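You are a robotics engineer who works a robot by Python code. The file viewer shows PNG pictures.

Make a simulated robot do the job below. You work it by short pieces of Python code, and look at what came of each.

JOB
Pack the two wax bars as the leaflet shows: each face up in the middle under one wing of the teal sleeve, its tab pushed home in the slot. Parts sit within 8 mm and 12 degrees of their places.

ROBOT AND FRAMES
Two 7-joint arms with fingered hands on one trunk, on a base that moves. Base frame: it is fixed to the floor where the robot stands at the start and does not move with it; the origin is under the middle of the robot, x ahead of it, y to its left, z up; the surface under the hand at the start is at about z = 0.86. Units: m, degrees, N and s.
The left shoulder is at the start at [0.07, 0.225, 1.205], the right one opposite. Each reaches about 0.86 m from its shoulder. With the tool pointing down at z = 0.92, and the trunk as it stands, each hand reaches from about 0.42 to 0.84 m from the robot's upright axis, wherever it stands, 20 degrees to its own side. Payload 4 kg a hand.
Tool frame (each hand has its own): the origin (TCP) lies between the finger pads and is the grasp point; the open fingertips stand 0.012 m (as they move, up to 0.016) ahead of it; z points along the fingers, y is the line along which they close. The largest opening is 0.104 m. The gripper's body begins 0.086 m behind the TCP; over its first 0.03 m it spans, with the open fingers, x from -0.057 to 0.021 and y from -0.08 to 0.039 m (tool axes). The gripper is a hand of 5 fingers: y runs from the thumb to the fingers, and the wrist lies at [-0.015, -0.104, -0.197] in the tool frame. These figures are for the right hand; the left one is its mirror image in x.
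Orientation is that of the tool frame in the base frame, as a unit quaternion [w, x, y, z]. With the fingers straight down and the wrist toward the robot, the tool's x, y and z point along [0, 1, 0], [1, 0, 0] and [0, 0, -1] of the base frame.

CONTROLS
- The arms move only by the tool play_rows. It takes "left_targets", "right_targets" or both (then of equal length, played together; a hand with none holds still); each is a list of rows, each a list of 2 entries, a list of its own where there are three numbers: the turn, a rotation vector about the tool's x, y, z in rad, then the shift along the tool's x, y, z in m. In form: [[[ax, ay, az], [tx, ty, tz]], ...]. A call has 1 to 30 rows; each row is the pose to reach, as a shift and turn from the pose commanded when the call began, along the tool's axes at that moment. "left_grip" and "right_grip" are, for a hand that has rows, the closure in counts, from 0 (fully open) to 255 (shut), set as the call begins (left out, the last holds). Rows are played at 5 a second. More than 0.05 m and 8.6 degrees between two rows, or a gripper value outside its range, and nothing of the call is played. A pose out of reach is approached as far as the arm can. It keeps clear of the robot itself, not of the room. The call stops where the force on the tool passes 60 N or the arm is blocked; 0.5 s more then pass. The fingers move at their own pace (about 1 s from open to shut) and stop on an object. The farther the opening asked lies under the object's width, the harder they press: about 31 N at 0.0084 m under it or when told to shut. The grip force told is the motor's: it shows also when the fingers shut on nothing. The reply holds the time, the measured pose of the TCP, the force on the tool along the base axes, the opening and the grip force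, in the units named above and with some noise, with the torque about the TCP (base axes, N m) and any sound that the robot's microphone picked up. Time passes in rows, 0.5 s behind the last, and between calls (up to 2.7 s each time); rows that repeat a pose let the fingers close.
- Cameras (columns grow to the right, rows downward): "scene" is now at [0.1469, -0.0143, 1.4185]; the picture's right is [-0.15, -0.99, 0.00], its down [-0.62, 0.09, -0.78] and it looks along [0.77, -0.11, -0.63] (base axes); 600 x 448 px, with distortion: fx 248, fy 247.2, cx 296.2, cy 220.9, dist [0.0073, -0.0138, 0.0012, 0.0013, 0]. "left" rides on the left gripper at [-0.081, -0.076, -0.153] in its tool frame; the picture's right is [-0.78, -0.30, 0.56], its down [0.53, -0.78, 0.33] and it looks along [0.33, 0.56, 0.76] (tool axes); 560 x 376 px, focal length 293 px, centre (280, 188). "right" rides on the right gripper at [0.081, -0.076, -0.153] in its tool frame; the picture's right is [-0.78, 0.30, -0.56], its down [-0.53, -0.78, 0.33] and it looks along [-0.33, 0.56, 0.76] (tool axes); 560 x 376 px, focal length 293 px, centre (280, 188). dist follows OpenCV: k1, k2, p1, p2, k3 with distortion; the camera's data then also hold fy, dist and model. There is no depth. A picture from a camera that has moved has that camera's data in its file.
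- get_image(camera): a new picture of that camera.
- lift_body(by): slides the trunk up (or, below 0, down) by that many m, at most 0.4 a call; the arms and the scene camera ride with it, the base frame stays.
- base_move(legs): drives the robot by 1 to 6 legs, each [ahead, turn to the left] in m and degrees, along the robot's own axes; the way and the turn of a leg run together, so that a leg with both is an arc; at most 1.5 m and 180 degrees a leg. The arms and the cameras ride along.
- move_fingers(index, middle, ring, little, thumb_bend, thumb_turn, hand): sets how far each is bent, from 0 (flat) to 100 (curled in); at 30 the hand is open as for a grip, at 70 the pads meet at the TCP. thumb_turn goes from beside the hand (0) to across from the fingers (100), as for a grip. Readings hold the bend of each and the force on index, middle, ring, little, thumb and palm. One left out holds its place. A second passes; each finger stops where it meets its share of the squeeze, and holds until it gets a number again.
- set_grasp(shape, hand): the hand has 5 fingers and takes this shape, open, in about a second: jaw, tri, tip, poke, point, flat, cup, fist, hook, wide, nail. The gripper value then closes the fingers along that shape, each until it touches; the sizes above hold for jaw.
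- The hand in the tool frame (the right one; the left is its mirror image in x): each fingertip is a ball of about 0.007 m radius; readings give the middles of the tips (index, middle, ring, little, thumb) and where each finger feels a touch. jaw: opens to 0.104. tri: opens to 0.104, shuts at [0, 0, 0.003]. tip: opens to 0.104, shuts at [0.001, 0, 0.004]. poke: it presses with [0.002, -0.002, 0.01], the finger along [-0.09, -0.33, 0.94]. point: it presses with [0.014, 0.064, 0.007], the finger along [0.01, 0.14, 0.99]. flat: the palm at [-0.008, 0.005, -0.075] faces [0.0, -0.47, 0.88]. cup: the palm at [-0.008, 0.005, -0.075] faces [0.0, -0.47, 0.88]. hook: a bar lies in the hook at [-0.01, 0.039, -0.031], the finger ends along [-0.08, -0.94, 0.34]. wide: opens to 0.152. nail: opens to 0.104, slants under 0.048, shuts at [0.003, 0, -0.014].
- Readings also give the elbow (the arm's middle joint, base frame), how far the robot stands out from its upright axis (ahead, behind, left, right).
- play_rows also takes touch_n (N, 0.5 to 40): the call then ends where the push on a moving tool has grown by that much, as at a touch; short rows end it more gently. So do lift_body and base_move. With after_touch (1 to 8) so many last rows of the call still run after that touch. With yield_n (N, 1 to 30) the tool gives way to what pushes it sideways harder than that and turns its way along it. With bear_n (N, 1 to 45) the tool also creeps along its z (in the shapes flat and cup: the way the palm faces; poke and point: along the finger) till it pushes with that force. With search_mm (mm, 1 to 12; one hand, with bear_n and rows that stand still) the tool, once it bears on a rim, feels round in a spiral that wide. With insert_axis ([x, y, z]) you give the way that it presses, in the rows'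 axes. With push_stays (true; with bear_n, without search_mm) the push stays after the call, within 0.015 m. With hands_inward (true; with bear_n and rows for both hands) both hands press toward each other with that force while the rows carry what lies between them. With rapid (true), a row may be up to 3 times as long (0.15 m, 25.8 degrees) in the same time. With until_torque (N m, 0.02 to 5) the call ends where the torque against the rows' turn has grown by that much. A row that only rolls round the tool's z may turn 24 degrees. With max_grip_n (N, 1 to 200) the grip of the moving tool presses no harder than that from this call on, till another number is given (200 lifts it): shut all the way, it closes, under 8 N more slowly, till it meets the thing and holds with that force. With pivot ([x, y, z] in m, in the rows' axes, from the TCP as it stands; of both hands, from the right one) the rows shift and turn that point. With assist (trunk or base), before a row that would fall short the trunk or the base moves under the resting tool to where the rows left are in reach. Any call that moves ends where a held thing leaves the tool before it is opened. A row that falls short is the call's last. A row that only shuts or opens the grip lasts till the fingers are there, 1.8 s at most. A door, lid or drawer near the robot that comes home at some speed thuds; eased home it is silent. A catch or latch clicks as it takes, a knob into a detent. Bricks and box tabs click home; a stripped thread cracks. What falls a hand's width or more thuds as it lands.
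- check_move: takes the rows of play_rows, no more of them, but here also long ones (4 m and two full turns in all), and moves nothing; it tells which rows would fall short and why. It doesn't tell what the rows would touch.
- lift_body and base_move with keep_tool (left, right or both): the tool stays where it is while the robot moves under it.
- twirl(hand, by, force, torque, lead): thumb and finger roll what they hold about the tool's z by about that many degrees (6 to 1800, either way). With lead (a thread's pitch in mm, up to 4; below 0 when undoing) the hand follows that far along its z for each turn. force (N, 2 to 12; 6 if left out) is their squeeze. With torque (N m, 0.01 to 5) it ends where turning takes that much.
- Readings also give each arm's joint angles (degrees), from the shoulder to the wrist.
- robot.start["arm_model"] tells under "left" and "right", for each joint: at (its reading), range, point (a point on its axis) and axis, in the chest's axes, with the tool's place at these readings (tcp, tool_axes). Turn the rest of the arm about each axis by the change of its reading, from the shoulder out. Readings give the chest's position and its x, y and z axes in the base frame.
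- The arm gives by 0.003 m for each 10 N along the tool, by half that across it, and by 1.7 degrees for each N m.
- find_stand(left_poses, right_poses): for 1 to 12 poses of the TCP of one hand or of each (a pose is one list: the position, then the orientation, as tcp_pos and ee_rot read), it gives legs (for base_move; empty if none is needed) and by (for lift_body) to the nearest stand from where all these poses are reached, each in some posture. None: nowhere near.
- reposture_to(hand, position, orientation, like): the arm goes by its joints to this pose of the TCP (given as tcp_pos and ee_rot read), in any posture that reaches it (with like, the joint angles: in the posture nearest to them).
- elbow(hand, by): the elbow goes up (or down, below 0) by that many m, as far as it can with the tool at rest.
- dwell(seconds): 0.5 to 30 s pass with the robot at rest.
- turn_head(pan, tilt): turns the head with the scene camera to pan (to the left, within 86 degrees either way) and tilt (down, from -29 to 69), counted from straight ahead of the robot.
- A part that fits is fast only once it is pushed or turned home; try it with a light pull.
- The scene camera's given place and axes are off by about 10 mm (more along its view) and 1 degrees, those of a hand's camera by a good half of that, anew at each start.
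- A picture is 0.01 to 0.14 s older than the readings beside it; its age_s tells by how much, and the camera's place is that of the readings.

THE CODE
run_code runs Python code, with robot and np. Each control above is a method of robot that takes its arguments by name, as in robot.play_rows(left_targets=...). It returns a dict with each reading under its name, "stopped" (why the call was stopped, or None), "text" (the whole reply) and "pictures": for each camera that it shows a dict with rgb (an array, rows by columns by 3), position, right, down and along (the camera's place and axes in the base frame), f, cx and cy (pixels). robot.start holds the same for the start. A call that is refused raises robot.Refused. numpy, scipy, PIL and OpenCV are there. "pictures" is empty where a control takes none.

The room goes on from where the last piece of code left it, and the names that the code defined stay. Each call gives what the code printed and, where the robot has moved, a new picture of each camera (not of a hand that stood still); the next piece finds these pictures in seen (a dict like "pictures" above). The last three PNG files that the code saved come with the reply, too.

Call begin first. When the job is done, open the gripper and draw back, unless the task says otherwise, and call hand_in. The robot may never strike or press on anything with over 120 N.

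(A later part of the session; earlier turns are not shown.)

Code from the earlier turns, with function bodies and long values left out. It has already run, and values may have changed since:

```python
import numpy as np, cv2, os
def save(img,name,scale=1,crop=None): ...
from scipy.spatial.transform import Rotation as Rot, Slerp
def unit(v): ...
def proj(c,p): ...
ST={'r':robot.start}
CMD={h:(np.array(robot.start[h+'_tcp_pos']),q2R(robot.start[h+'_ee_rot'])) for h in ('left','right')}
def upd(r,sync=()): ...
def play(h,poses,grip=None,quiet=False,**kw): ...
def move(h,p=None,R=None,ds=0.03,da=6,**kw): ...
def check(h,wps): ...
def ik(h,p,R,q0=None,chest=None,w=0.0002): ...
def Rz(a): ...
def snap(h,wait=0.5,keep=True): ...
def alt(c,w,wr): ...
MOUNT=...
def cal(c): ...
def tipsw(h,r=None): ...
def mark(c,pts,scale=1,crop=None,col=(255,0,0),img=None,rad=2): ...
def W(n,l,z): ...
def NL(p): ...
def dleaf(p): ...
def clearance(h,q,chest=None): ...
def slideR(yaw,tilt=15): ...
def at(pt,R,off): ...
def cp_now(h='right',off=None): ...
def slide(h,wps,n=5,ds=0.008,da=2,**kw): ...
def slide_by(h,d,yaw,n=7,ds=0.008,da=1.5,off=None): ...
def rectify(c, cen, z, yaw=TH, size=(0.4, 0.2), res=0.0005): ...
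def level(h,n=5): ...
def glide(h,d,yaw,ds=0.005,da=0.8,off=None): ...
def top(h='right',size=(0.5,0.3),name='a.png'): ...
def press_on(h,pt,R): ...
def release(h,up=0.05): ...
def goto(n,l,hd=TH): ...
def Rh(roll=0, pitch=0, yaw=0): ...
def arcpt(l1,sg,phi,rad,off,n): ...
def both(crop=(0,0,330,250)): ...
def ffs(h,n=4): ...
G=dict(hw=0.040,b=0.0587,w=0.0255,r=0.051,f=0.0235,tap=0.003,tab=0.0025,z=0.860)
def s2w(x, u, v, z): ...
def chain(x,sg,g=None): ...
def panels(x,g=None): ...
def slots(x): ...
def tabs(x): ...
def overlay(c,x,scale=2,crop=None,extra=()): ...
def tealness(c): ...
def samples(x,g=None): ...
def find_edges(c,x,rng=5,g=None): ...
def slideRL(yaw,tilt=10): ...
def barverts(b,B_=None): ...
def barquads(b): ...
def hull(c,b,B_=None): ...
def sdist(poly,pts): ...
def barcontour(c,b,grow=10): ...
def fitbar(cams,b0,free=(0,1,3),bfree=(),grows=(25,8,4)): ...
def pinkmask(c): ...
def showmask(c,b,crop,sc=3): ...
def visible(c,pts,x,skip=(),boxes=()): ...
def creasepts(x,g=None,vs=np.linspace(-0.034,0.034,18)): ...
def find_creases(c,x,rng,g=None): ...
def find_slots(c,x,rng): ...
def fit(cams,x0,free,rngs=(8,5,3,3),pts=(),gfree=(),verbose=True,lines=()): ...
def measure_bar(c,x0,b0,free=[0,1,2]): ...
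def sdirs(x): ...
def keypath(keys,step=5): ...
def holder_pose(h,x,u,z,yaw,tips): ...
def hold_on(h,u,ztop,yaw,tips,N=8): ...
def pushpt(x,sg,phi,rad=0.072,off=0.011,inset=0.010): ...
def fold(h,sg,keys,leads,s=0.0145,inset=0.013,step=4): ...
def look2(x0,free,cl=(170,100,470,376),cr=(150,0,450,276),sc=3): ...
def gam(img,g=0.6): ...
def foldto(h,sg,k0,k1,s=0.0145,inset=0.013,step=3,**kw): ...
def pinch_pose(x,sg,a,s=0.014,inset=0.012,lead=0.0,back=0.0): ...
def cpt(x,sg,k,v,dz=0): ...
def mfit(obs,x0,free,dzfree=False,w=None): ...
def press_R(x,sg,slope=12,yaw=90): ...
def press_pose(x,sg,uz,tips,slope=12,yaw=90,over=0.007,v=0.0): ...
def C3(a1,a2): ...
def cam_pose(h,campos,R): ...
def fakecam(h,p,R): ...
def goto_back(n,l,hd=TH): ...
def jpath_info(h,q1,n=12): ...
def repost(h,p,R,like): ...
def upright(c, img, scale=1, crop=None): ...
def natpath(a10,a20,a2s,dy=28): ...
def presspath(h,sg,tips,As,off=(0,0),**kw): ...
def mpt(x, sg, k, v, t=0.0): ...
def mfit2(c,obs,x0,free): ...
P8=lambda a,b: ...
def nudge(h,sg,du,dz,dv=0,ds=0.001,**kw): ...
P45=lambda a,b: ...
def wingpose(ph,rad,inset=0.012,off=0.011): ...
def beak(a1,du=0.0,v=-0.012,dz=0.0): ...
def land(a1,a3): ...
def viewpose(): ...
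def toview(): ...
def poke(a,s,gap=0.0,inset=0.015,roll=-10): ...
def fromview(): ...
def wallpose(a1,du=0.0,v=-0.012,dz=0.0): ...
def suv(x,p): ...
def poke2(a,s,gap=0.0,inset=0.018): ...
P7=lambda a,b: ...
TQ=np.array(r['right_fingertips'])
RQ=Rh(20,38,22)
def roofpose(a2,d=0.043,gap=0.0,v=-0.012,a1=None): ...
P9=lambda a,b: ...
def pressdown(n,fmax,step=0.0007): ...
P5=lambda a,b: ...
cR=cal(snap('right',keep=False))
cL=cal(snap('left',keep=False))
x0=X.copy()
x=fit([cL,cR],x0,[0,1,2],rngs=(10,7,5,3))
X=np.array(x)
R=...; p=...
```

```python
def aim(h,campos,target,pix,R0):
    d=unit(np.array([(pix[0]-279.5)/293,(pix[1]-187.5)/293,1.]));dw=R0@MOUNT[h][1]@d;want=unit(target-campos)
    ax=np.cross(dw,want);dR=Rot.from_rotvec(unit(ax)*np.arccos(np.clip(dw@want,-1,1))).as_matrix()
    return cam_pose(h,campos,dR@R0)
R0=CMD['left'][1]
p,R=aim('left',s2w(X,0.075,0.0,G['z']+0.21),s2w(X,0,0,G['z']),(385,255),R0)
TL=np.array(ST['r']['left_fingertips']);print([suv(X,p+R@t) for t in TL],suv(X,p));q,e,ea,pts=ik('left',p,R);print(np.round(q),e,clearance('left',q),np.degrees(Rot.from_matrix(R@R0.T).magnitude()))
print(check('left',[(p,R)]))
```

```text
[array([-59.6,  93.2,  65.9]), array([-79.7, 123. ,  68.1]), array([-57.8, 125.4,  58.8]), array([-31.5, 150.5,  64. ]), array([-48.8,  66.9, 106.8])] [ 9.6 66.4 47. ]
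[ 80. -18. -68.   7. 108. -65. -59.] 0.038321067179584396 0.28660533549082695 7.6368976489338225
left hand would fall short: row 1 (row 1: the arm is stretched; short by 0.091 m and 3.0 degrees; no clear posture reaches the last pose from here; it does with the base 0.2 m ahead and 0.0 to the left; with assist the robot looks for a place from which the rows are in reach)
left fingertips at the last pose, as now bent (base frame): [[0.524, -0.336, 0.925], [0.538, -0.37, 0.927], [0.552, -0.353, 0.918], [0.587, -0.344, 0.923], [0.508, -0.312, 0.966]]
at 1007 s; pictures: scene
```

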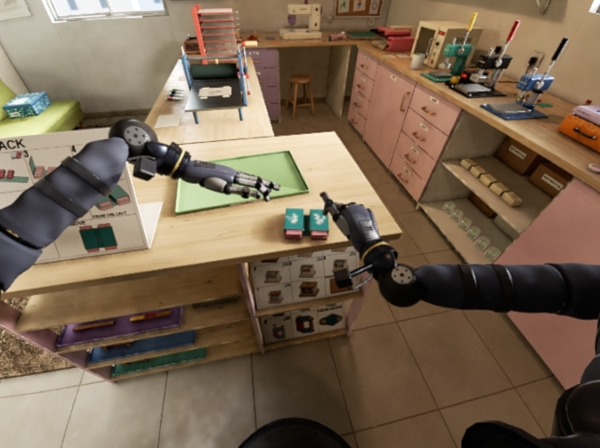

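```python
for cu,cv_,cz in ((0.12,-0.01,0.22),(0.15,-0.01,0.24),(0.10,-0.02,0.25)):
  for yw in (0,20,40,60):
    p,R=aim('left',s2w(X,cu,cv_,G['z']+cz),s2w(X,0,0,G['z']),(385,255),Rz(yw)@R0)
    q,e,ea,pts=ik('left',p,R);print((cu,cv_,cz),yw,np.round(q),round(e,4),round(clearance('left',q),3),suv(X,p),round(min((p+R@t)[2] for t in TL),3))
```

```text
(0.12, -0.01, 0.22) 0 [ 80. -15. -63.   7. 112. -68. -65.] 0.0311 0.249 [30.8 63.3 72. ] 0.957
(0.12, -0.01, 0.22) 20 [ 79. -13. -63.   7. 111. -65. -49.] 0.0215 0.228 [49.1 62.3 62. ] 0.936
(0.12, -0.01, 0.22) 40 [ 78. -11. -63.   7. 108. -62. -33.] 0.0086 0.212 [66.4 54.8 52.2] 0.912
(0.12, -0.01, 0.22) 60 [ 74.   1. -70.  32. 102. -55.   1.] 0.0 0.198 [81.  40.9 43.6] 0.889
(0.15, -0.01, 0.24) 0 [ 82. -12. -61.   7. 114. -72. -65.] 0.0298 0.223 [51.8 62.4 97.4] 0.986
(0.15, -0.01, 0.24) 20 [ 80. -10. -61.   7. 113. -68. -50.] 0.0207 0.202 [69.2 61.6 86.4] 0.962
(0.15, -0.01, 0.24) 40 [ 79.  -9. -61.   7. 110. -66. -34.] 0.0084 0.186 [85.8 54.4 75.7] 0.935
(0.15, -0.01, 0.24) 60 [ 74.   3. -67.  32. 106. -58.  -2.] 0.0 0.176 [100.   40.8  66.3] 0.91
(0.1, -0.02, 0.25) 0 [ 84. -16. -65.   7. 108. -69. -60.] 0.0244 0.271 [30.5 59.2 94.6] 0.974
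(0.1, -0.02, 0.25) 20 [ 83. -14. -66.   7. 107. -66. -44.] 0.0136 0.249 [50.3 58.  86.6] 0.959
(0.1, -0.02, 0.25) 40 [ 81. -10. -68.  13. 104. -63. -24.] 0.0001 0.233 [68.7 49.9 78.6] 0.942
(0.1, -0.02, 0.25) 60 [ 77.   5. -74.  45.  92. -55.  16.] 0.0 0.222 [83.8 35.7 71.5] 0.924
at 1007 s; pictures: none, as the robot has not moved
```

```python
p,R=CMD['right'];r=move('right',p+W(-0.08,-0.06,0.0),R,ds=0.025,quiet=True)
p,R=aim('left',s2w(X,0.10,-0.025,G['z']+0.255),s2w(X,0,0,G['z']),(385,255),Rz(55)@R0);TOPV=(p,R)
print(check('left',[(p,R)]))
r=move('left',p,R,ds=0.02,da=5)
cL=cal(snap('left',keep=False));x=fit([cL],X,[0,1,2],rngs=(10,7,5,3))
save(overlay(cL,x,6,(300,170,470,340)),'a.png');save(gam(cL['rgb'],0.8),'b.png',scale=7,crop=(305,175,465,335))
```

```text
every row is in reach
left fingertips at the last pose, as now bent (base frame): [[0.605, -0.247, 0.948], [0.64, -0.258, 0.943], [0.633, -0.236, 0.933], [0.65, -0.204, 0.934], [0.586, -0.242, 0.995]]
t 1011.3 stopped: None
  left p [0.5562, -0.1888, 0.9384] q [0.053, 0.907, 0.335, -0.251] F [-0.4, 0.3, -0.1] w 0.0349 g 0.0 ff [0.1, 0.1, 0.1, 0.1, 0.1, 0.1]
fit [ 0.533  -0.0604] [-13.7  84.9  95.8  85.9  88.4  92.6  91.5] n [(120, 3, 1)] med 0.38 {}
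at 1012 s; pictures: scene, right, left, a.png, b.png
```

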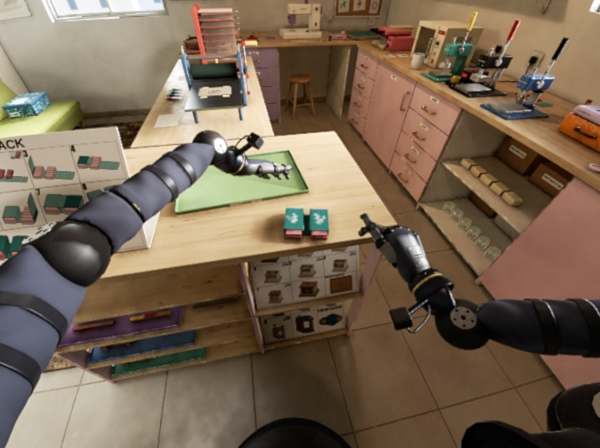

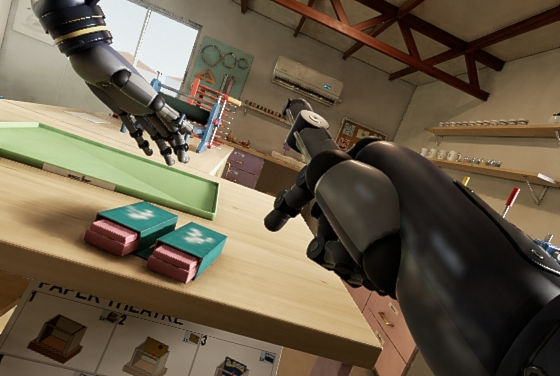

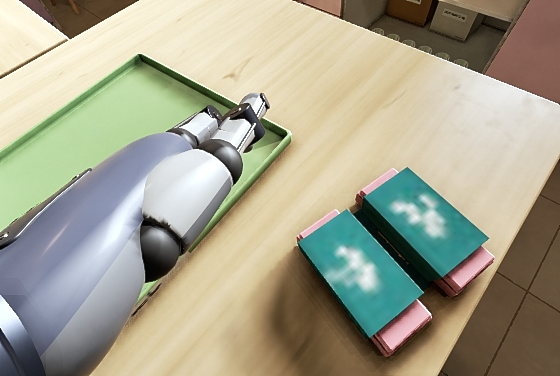

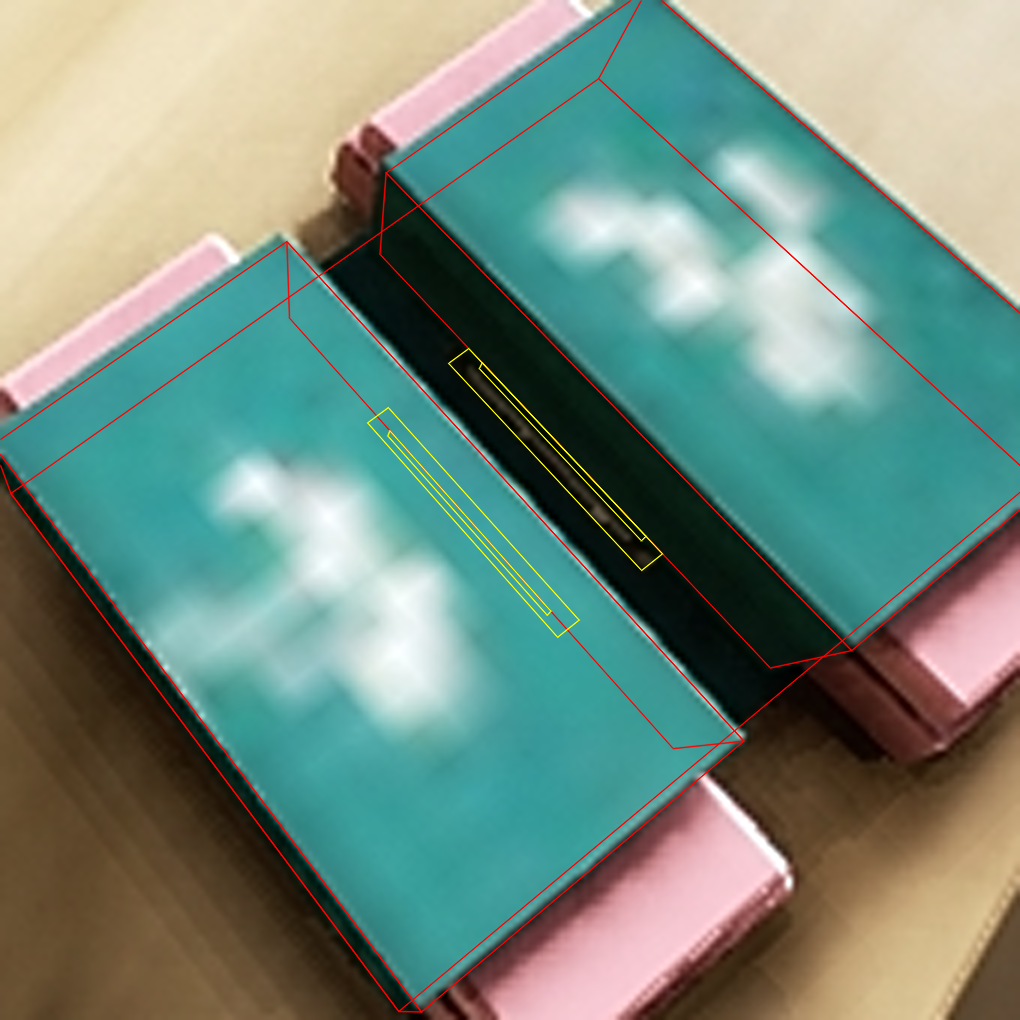

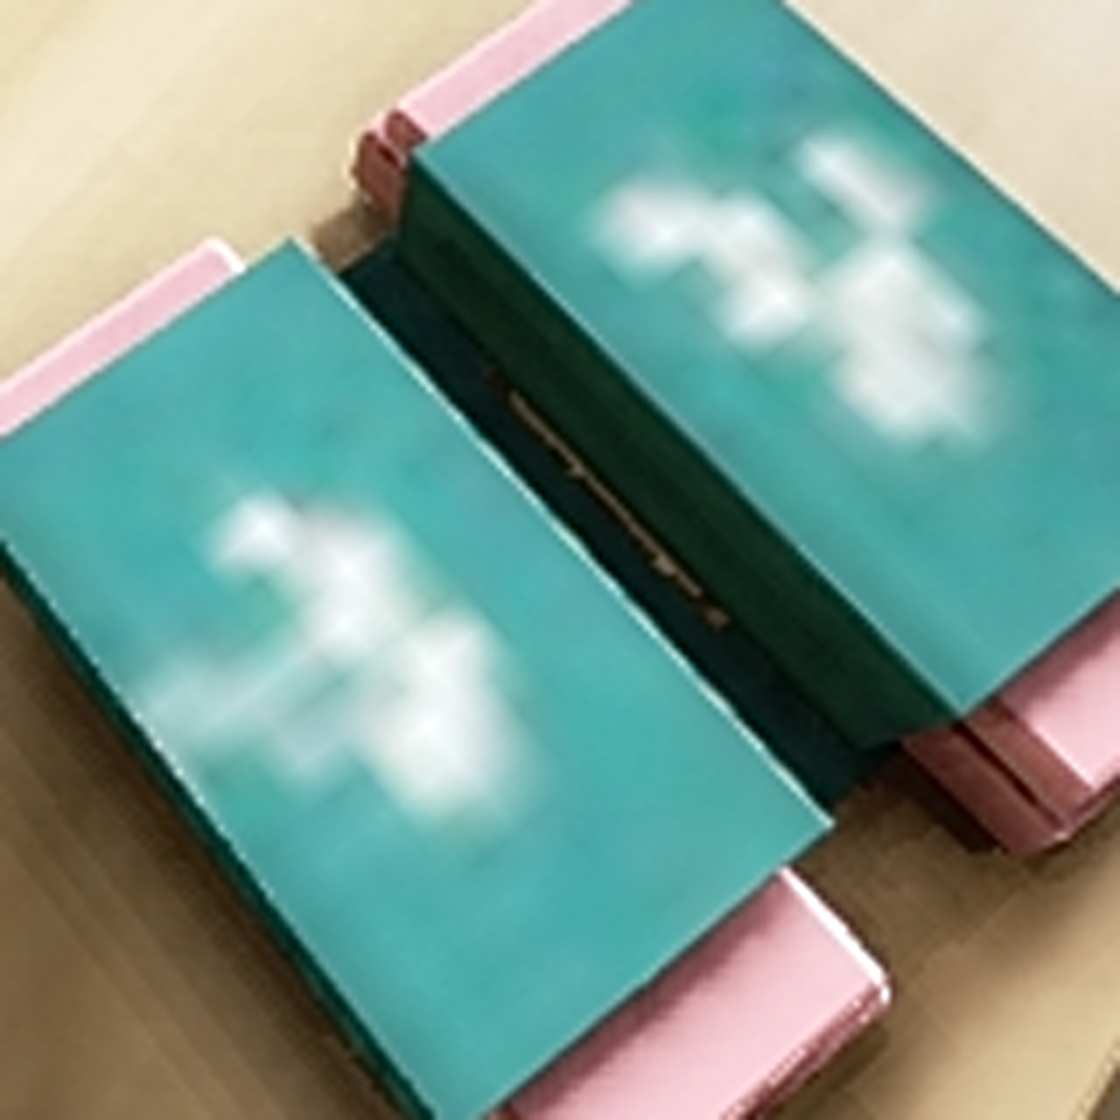

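```python
X=np.array(x)
def ortho(c,x,z,half=0.075,ppm=6):
    n=int(2*half*1000*ppm);g=(np.arange(n)+.5)/ppm/1000-half
    U,Vv=np.meshgrid(-g,-g);ev,eu=sdirs(x);P=s2w(x,0,0,G['z']+z)+U[...,None]*eu+Vv[...,None]*ev
    uv=proj(c,P.reshape(-1,3)).reshape(n,n,2).astype(np.float32)
    im=cv2.remap(c['rgb'],uv[...,0],uv[...,1],cv2.INTER_CUBIC).copy()
    for k in range(-70,71,5):
        y=int((half*1000-k)*ppm);L=30 if k%10==0 else 14
        for x0_ in (0,n//2-L//2,n-L): cv2.line(im,(x0_,y),(x0_+L,y),(0,0,255),1)
        cv2.line(im,(y,0),(y,L),(0,0,255),1)
        if k%10==0: cv2.putText(im,str(k),(32,y+4),cv2.FONT_HERSHEY_SIMPLEX,0.4,(0,0,255),1)
    return im
save(np.hstack([ortho(cL,X,0.020),ortho(cL,X,0.0255)]),'a.png')
```

```text
at 1012 s; pictures: a.png
```

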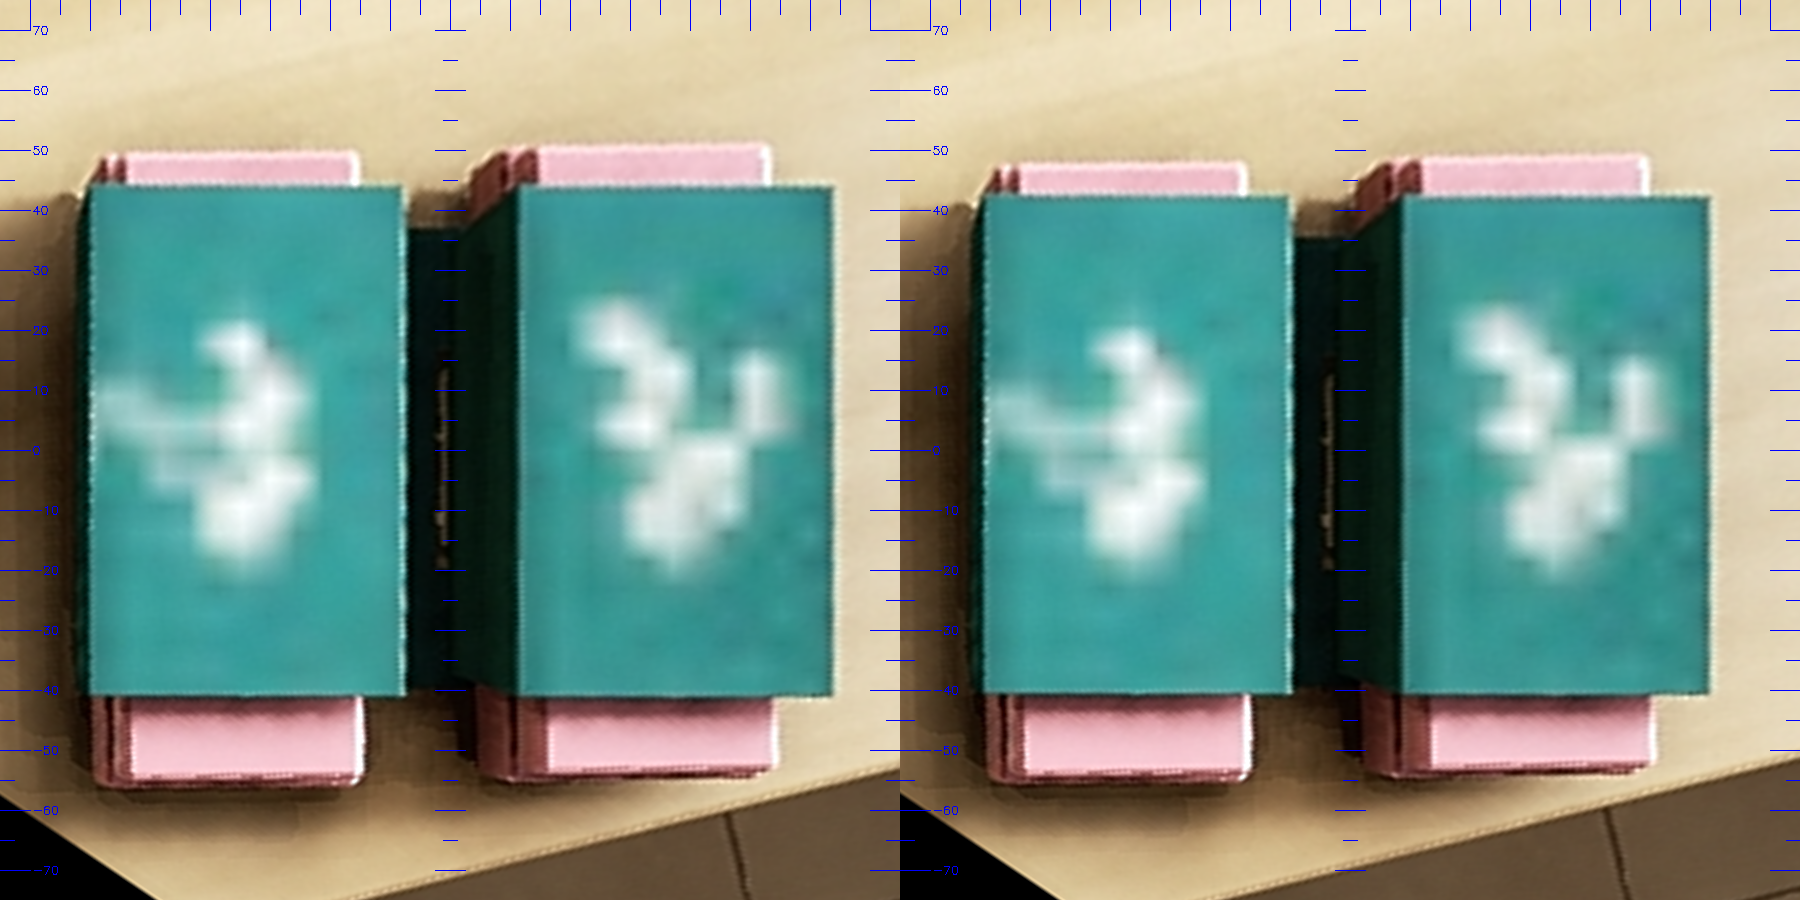

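```python
RE=Rz(X[2])@Rh(10,44,18)
def endpose(u,v,z=0.0115): return at(s2w(X,u,v,G['z']+z),RE,TQ[0])
def pushbar(u,vend,dist):
    r=move('right',*endpose(u,vend-0.03,0.035),ds=0.015,da=5,quiet=True)
    r=move('right',*endpose(u,vend-0.014),ds=0.004,touch_n=3,quiet=True);print(r['stopped'],r['right_finger forces'],suv(X,tipsw('right')[0]))
    v=vend-0.014;hit=None
    for i in range(20):
        v+=0.0008;r=play('right',[endpose(u,v)],quiet=True);f=r['right_finger forces'];print(round(v*1000,1),f[:4],r.get('right_touch'))
        if hit is None and f[0]>0.15: hit=v-0.0005
        if max(f)>2.5 or (hit is not None and v-hit>=dist-0.0004): break
    r=move('right',*endpose(u,v-0.012),ds=0.003,quiet=True)
    r=move('right',*endpose(u,v-0.04,0.035),ds=0.012,quiet=True)
pushbar(-0.0345,-0.0555,0.0027)
cL=cal(snap('left',keep=False));x=fit([cL],X,[0,1,2],rngs=(8,5,3))
save(np.hstack([ortho(cL,x,0.020),ortho(cL,x,0.0255)]),'a.png')
```

```text
None [0.0, 0.1, 0.1, 0.0, 0.0, 0.0] [-35.2 -68.8  14.9]
-68.7 [0.0, 0.1, 0.0, 0.0] None
-67.9 [0.0, 0.1, 0.0, 0.1] None
-67.1 [0.0, 0.0, 0.0, 0.1] None
-66.3 [0.0, 0.0, 0.1, 0.0] None
-65.5 [0.0, 0.0, 0.1, 0.1] None
-64.7 [0.0, 0.1, 0.0, 0.0] None
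-63.9 [0.3, 0.0, 0.0, 0.0] None
-63.1 [0.3, 0.1, 0.1, 0.1] None
-62.3 [0.1, 0.1, 0.0, 0.0] None
-61.5 [0.1, 0.0, 0.0, 0.0] None
fit [ 0.5331 -0.0603] [-13.6  84.9  95.8  85.9  88.4  92.6  91.5] n [(118, 3, 1)] med 0.42 {}
at 1024 s; pictures: scene, right, a.png
```

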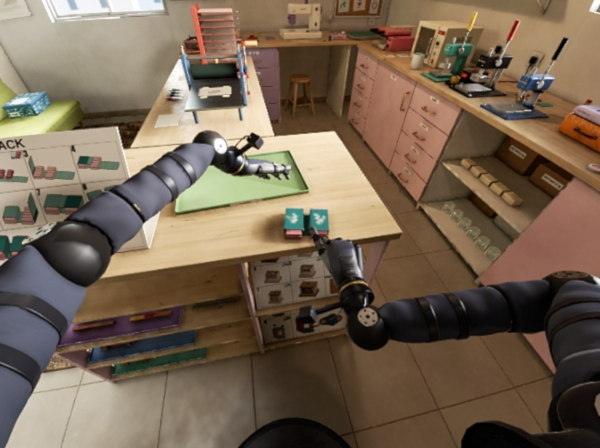

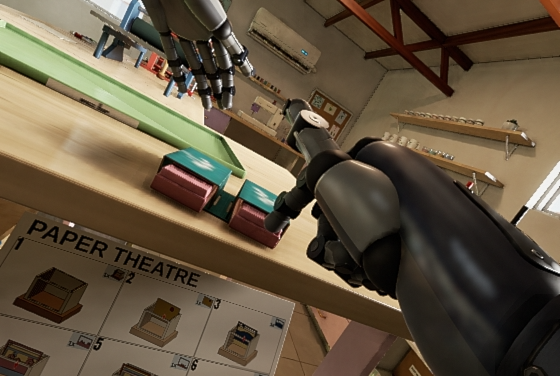

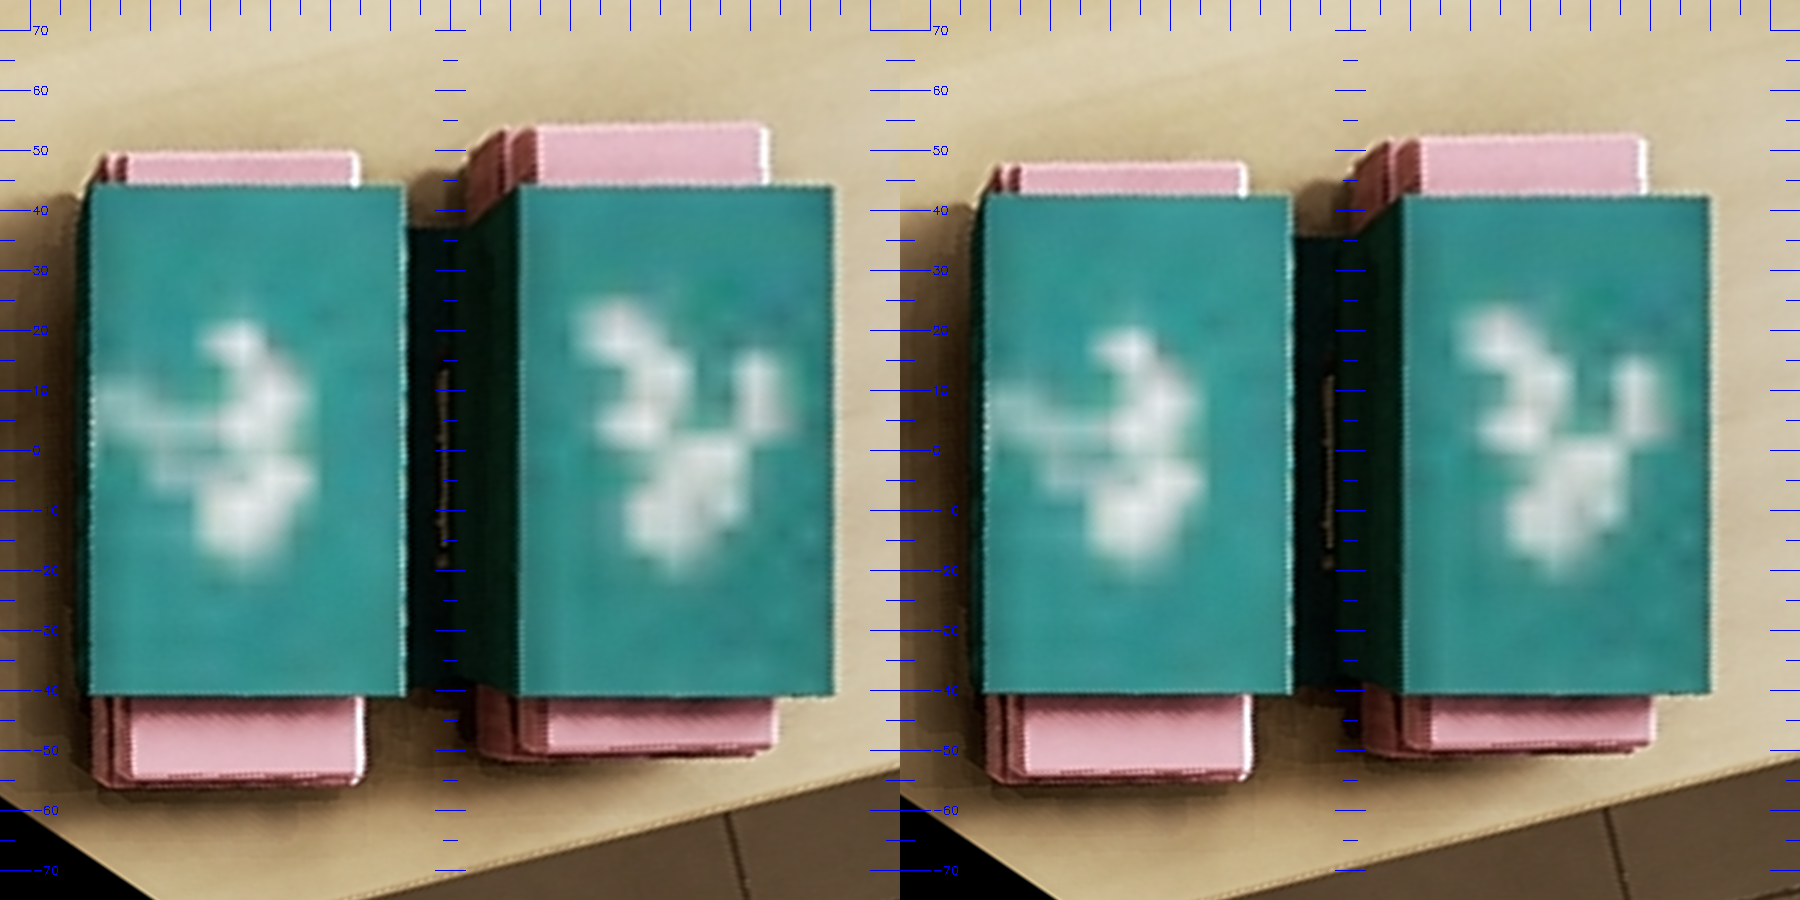

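```python
X=np.array(x)
print(check('right',[endpose(0.0345,-0.09,0.035),endpose(0.0345,-0.06)]))
r=move('right',*endpose(0.0345,-0.10,0.035),ds=0.015,quiet=True)
pushbar(0.0345,-0.0565,0.0027)
cL=cal(snap('left',keep=False));x=fit([cL],X,[0,1,2],rngs=(8,5,3))
save(np.hstack([ortho(cL,x,0.020),ortho(cL,x,0.0255)]),'a.png')
```

```text
every row is in reach
right fingertips at the last pose, as now bent (base frame): [[0.449, -0.177, 0.874], [0.387, -0.171, 0.893], [0.377, -0.182, 0.892], [0.368, -0.194, 0.894], [0.451, -0.15, 0.942]]
None [0.0, 0.1, 0.0, 0.0, 0.0, 0.1] [ 31.1 -69.8  11.9]
-69.7 [0.1, 0.0, 0.1, 0.0] None
-68.9 [0.1, 0.0, 0.1, 0.0] None
-68.1 [0.0, 0.0, 0.0, 0.0] None
-67.3 [0.0, 0.0, 0.1, 0.0] None
-66.5 [0.3, 0.1, 0.0, 0.0] [[0.0015, 0.0178, 0.0115], None, None, None, None]
-65.7 [0.1, 0.1, 0.1, 0.0] None
-64.9 [0.3, 0.0, 0.0, 0.0] None
-64.1 [0.4, 0.0, 0.0, 0.0] [[0.0008, 0.0188, 0.0109], None, None, None, None]
fit [ 0.5331 -0.0603] [-13.6  84.9  95.8  85.9  88.4  92.6  91.5] n [(120, 3, 1)] med 0.41 {}
at 1035 s; pictures: scene, right, a.png
```

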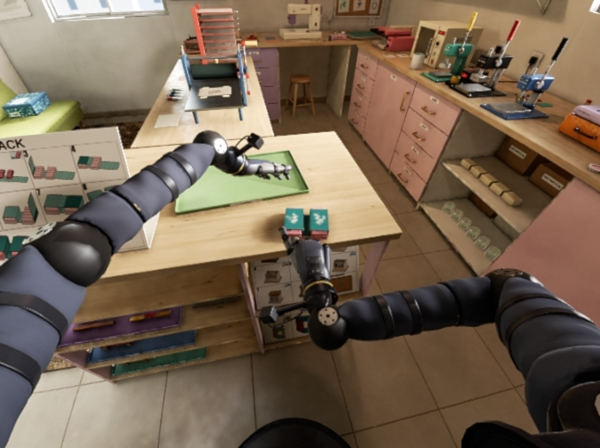

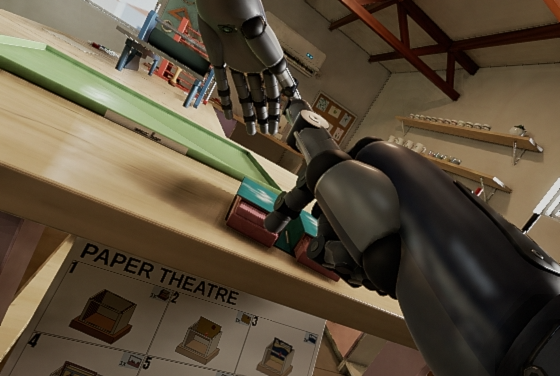

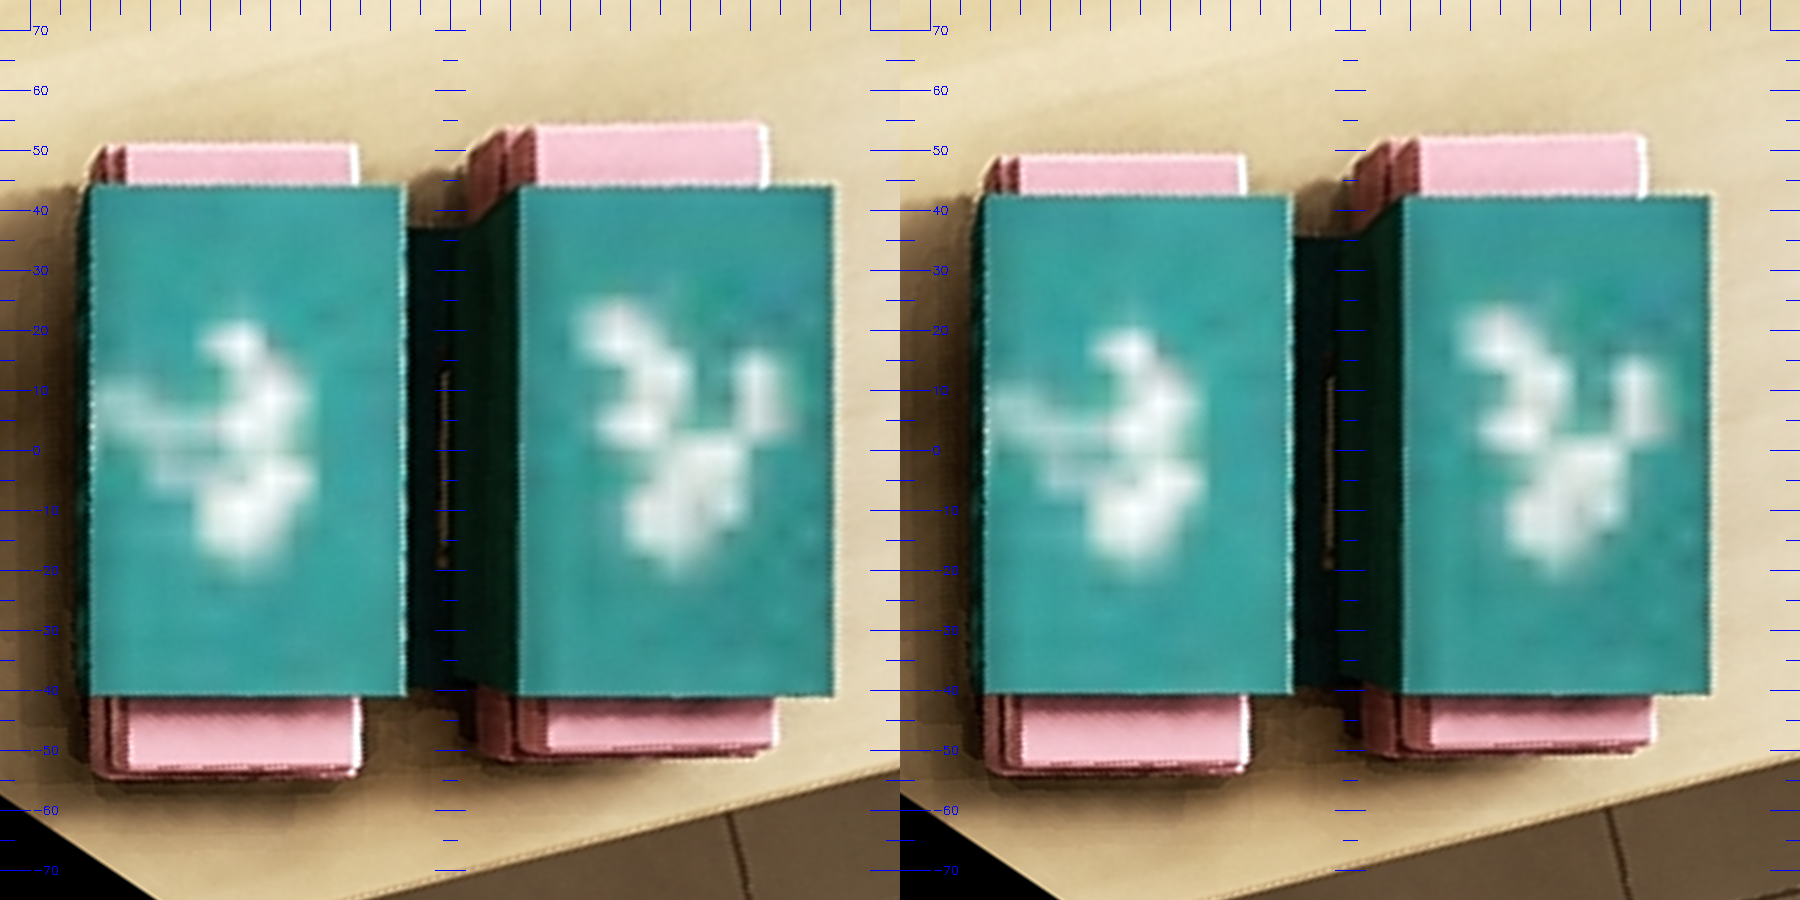

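```python
X=np.array(x)
Rv=Rz(X[2])@Rh(20,38,12);p,R=cam_pose('right',s2w(X,0.0,-0.16,G['z']+0.125),Rv);print(suv(X,p),[suv(X,p+R@t) for t in TQ])
p0,R0_=CMD['right'];r=move('right',p0+[0,0,0.045],R0_,ds=0.015,quiet=True)
r=move('right',p,R,ds=0.015,da=5)
cR=cal(snap('right',keep=False));uv=proj(cR,s2w(X,0,0,G['z']))[0];print(uv)
save(gam(cR['rgb'],0.6),'b.png',scale=5,crop=(max(0,int(uv[0])-130),max(0,int(uv[1])-90),int(uv[0])+130,min(376,int(uv[1])+100)))
pl,Rl=CMD['left'];r=move('left',pl+W(-0.06,0.0,0.07),Rl,ds=0.02,quiet=True)
pl,Rl=CMD['left'];print(check('left',[(W(0.36,0.12,1.04),Rz(-25)@Rl)]))
```

```text
[-70.4   4.3  64.6] [array([-66.9,  18.8,  77.3]), array([-86.4, -43.1,  86.8]), array([-100.6,  -49.3,   83.7]), array([-113.5,  -52.5,   81.8]), array([-51.6,   5. , 146.9])]
t 1038.7 stopped: None
  right p [0.4468, -0.2983, 0.9311] q [0.312, 0.82, 0.368, 0.307] F [0.9, -0.1, 0.2] w 0.0587 g 0.1 ff [0.2, 0.0, 0.0, 0.0, 0.0, 0.0]
[127.9512 330.6472]
every row is in reach
left fingertips at the last pose, as now bent (base frame): [[0.397, -0.082, 1.048], [0.424, -0.107, 1.043], [0.428, -0.085, 1.034], [0.456, -0.063, 1.034], [0.382, -0.07, 1.095]]
at 1041 s; pictures: scene, right, left, b.png
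```

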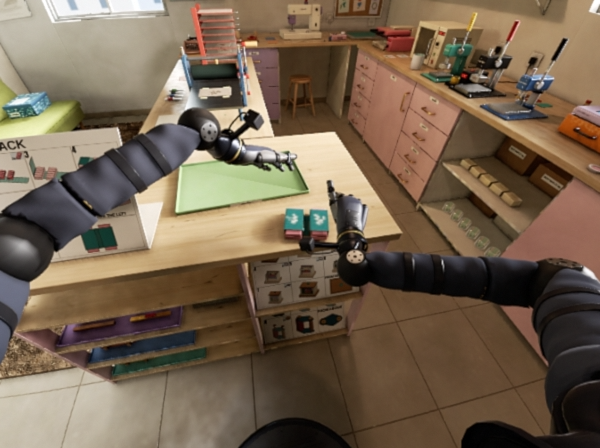

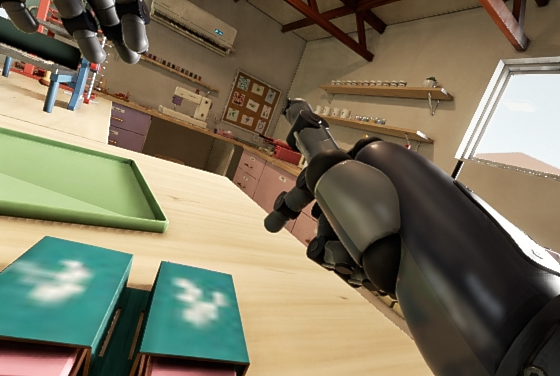

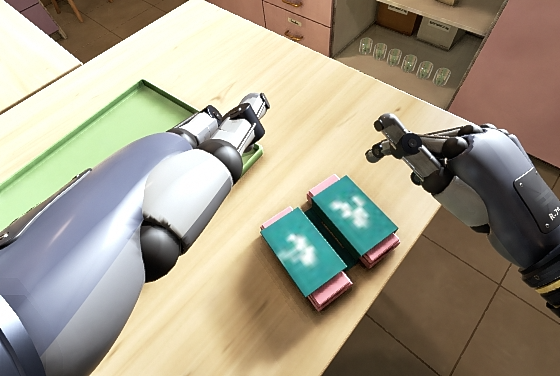

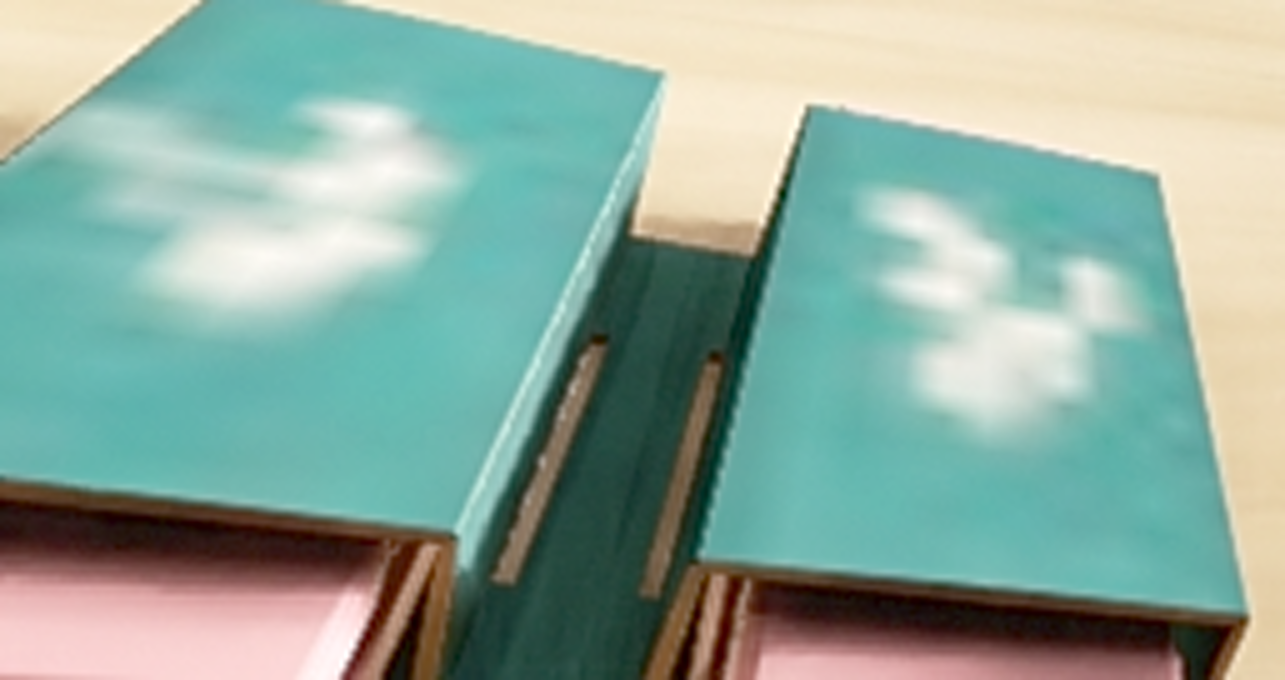

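```python
p,R=CMD['right'];r=move('right',p+W(-0.04,-0.05,0.06),R,ds=0.02,quiet=True)
p,R=CMD['right'];r=move('right',p+W(-0.11,-0.08,0.02),R,ds=0.025,quiet=True)
pl,Rl=CMD['left'];r=move('left',W(0.36,0.12,1.05),Rz(-25)@Rl,ds=0.02,da=4)
for h in ('left','right'):
    r=upd(robot.set_grasp(shape='jaw',hand=h));r=play(h,[CMD[h]]*3,grip=0,max_grip_n=200,quiet=True)
r=upd(robot.turn_head(pan=5,tilt=42));r=upd(robot.dwell(seconds=3));print(r.get('heard'),r['left_grip_width'],r['right_grip_width'],r['left_mean force'],r['right_mean force'])
cS=snap('scene');save(cS['rgb'],'a.png',scale=2.5)
```

```text
OFF target [ 0.0108  0.0019 -0.0006]
t 1046.4 stopped: None
  left p [0.378, -0.0073, 1.0485] q [-0.002, 0.958, 0.133, -0.254] F [-0.3, 0.0, 0.3] w 0.0349 g 0.1 ff [0.1, 0.1, 0.0, 0.0, 0.0, 0.0]
None 0.1019 0.1029 [-0.14, 0.22, 0.19] [0.08, -0.21, 0.19]
at 1055 s; pictures: scene, right, left, a.png
```

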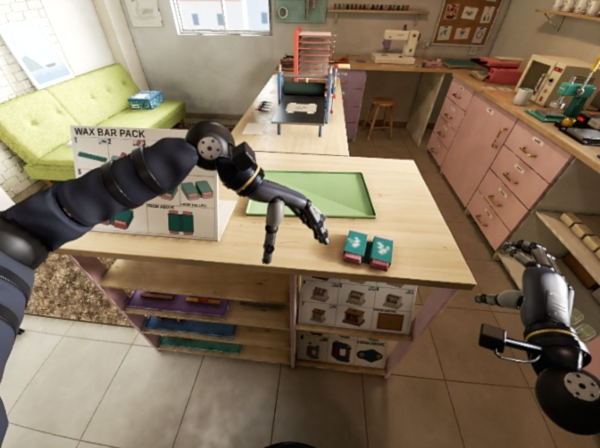

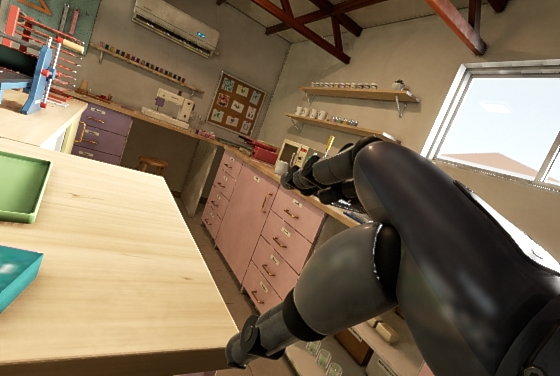

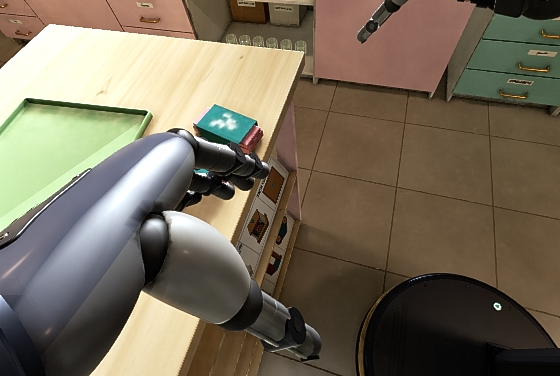

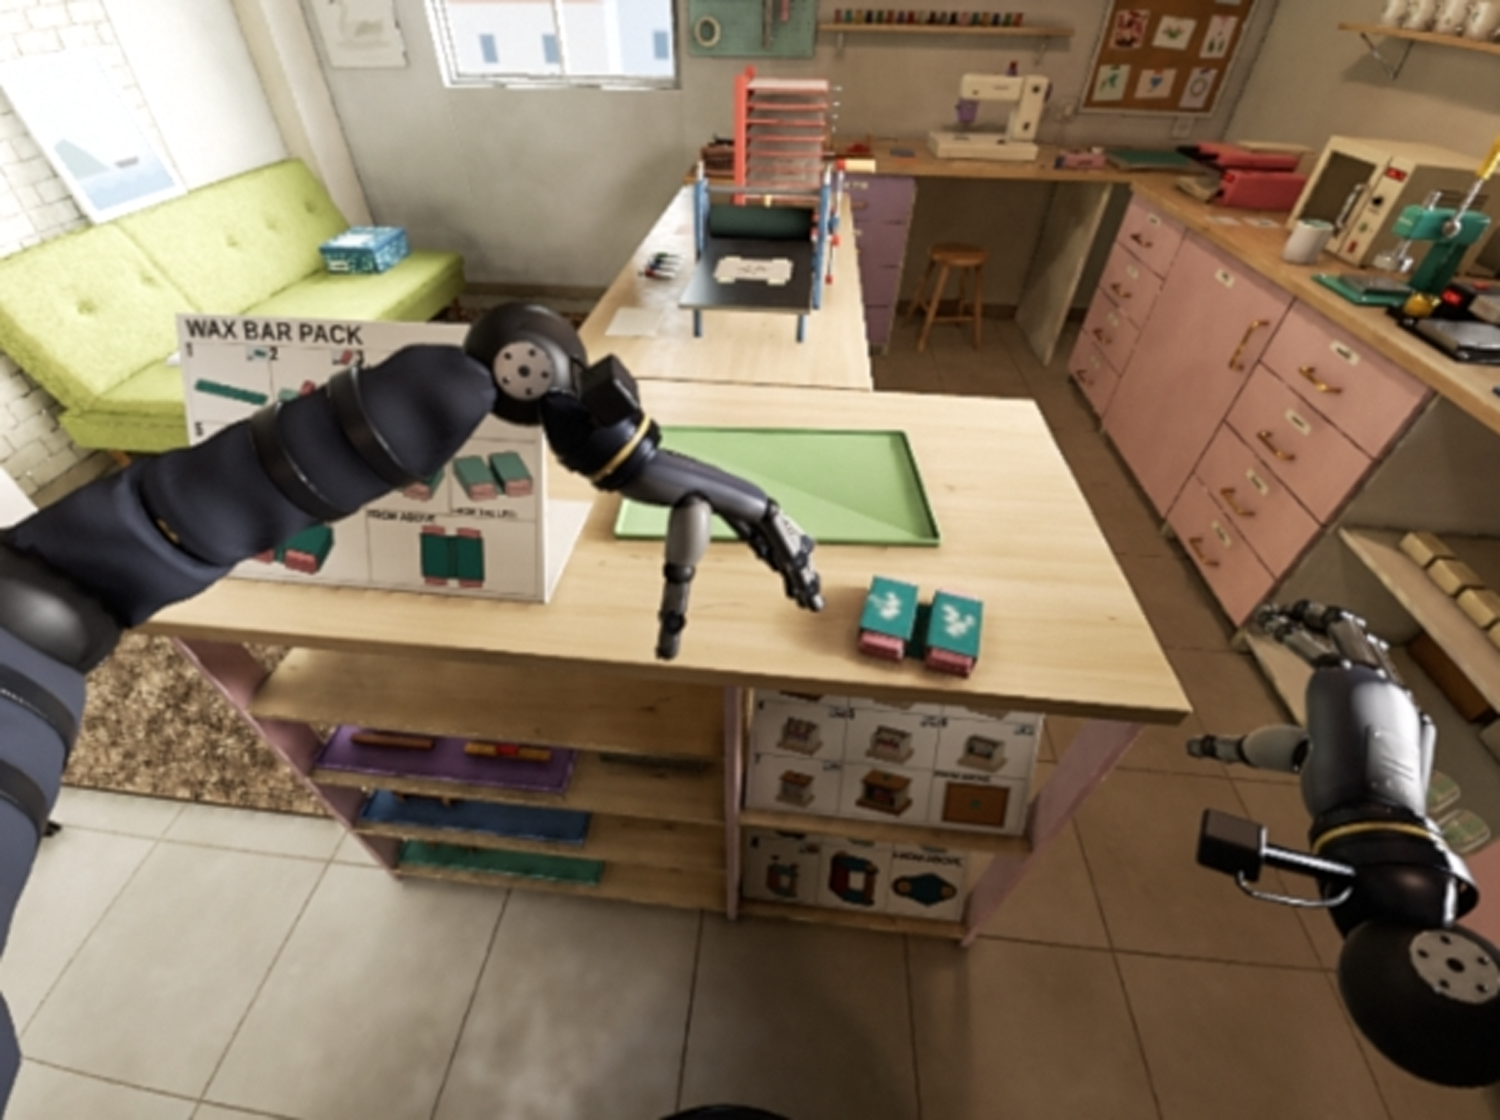

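Request:
hand_in()

```text
Handed in.
```

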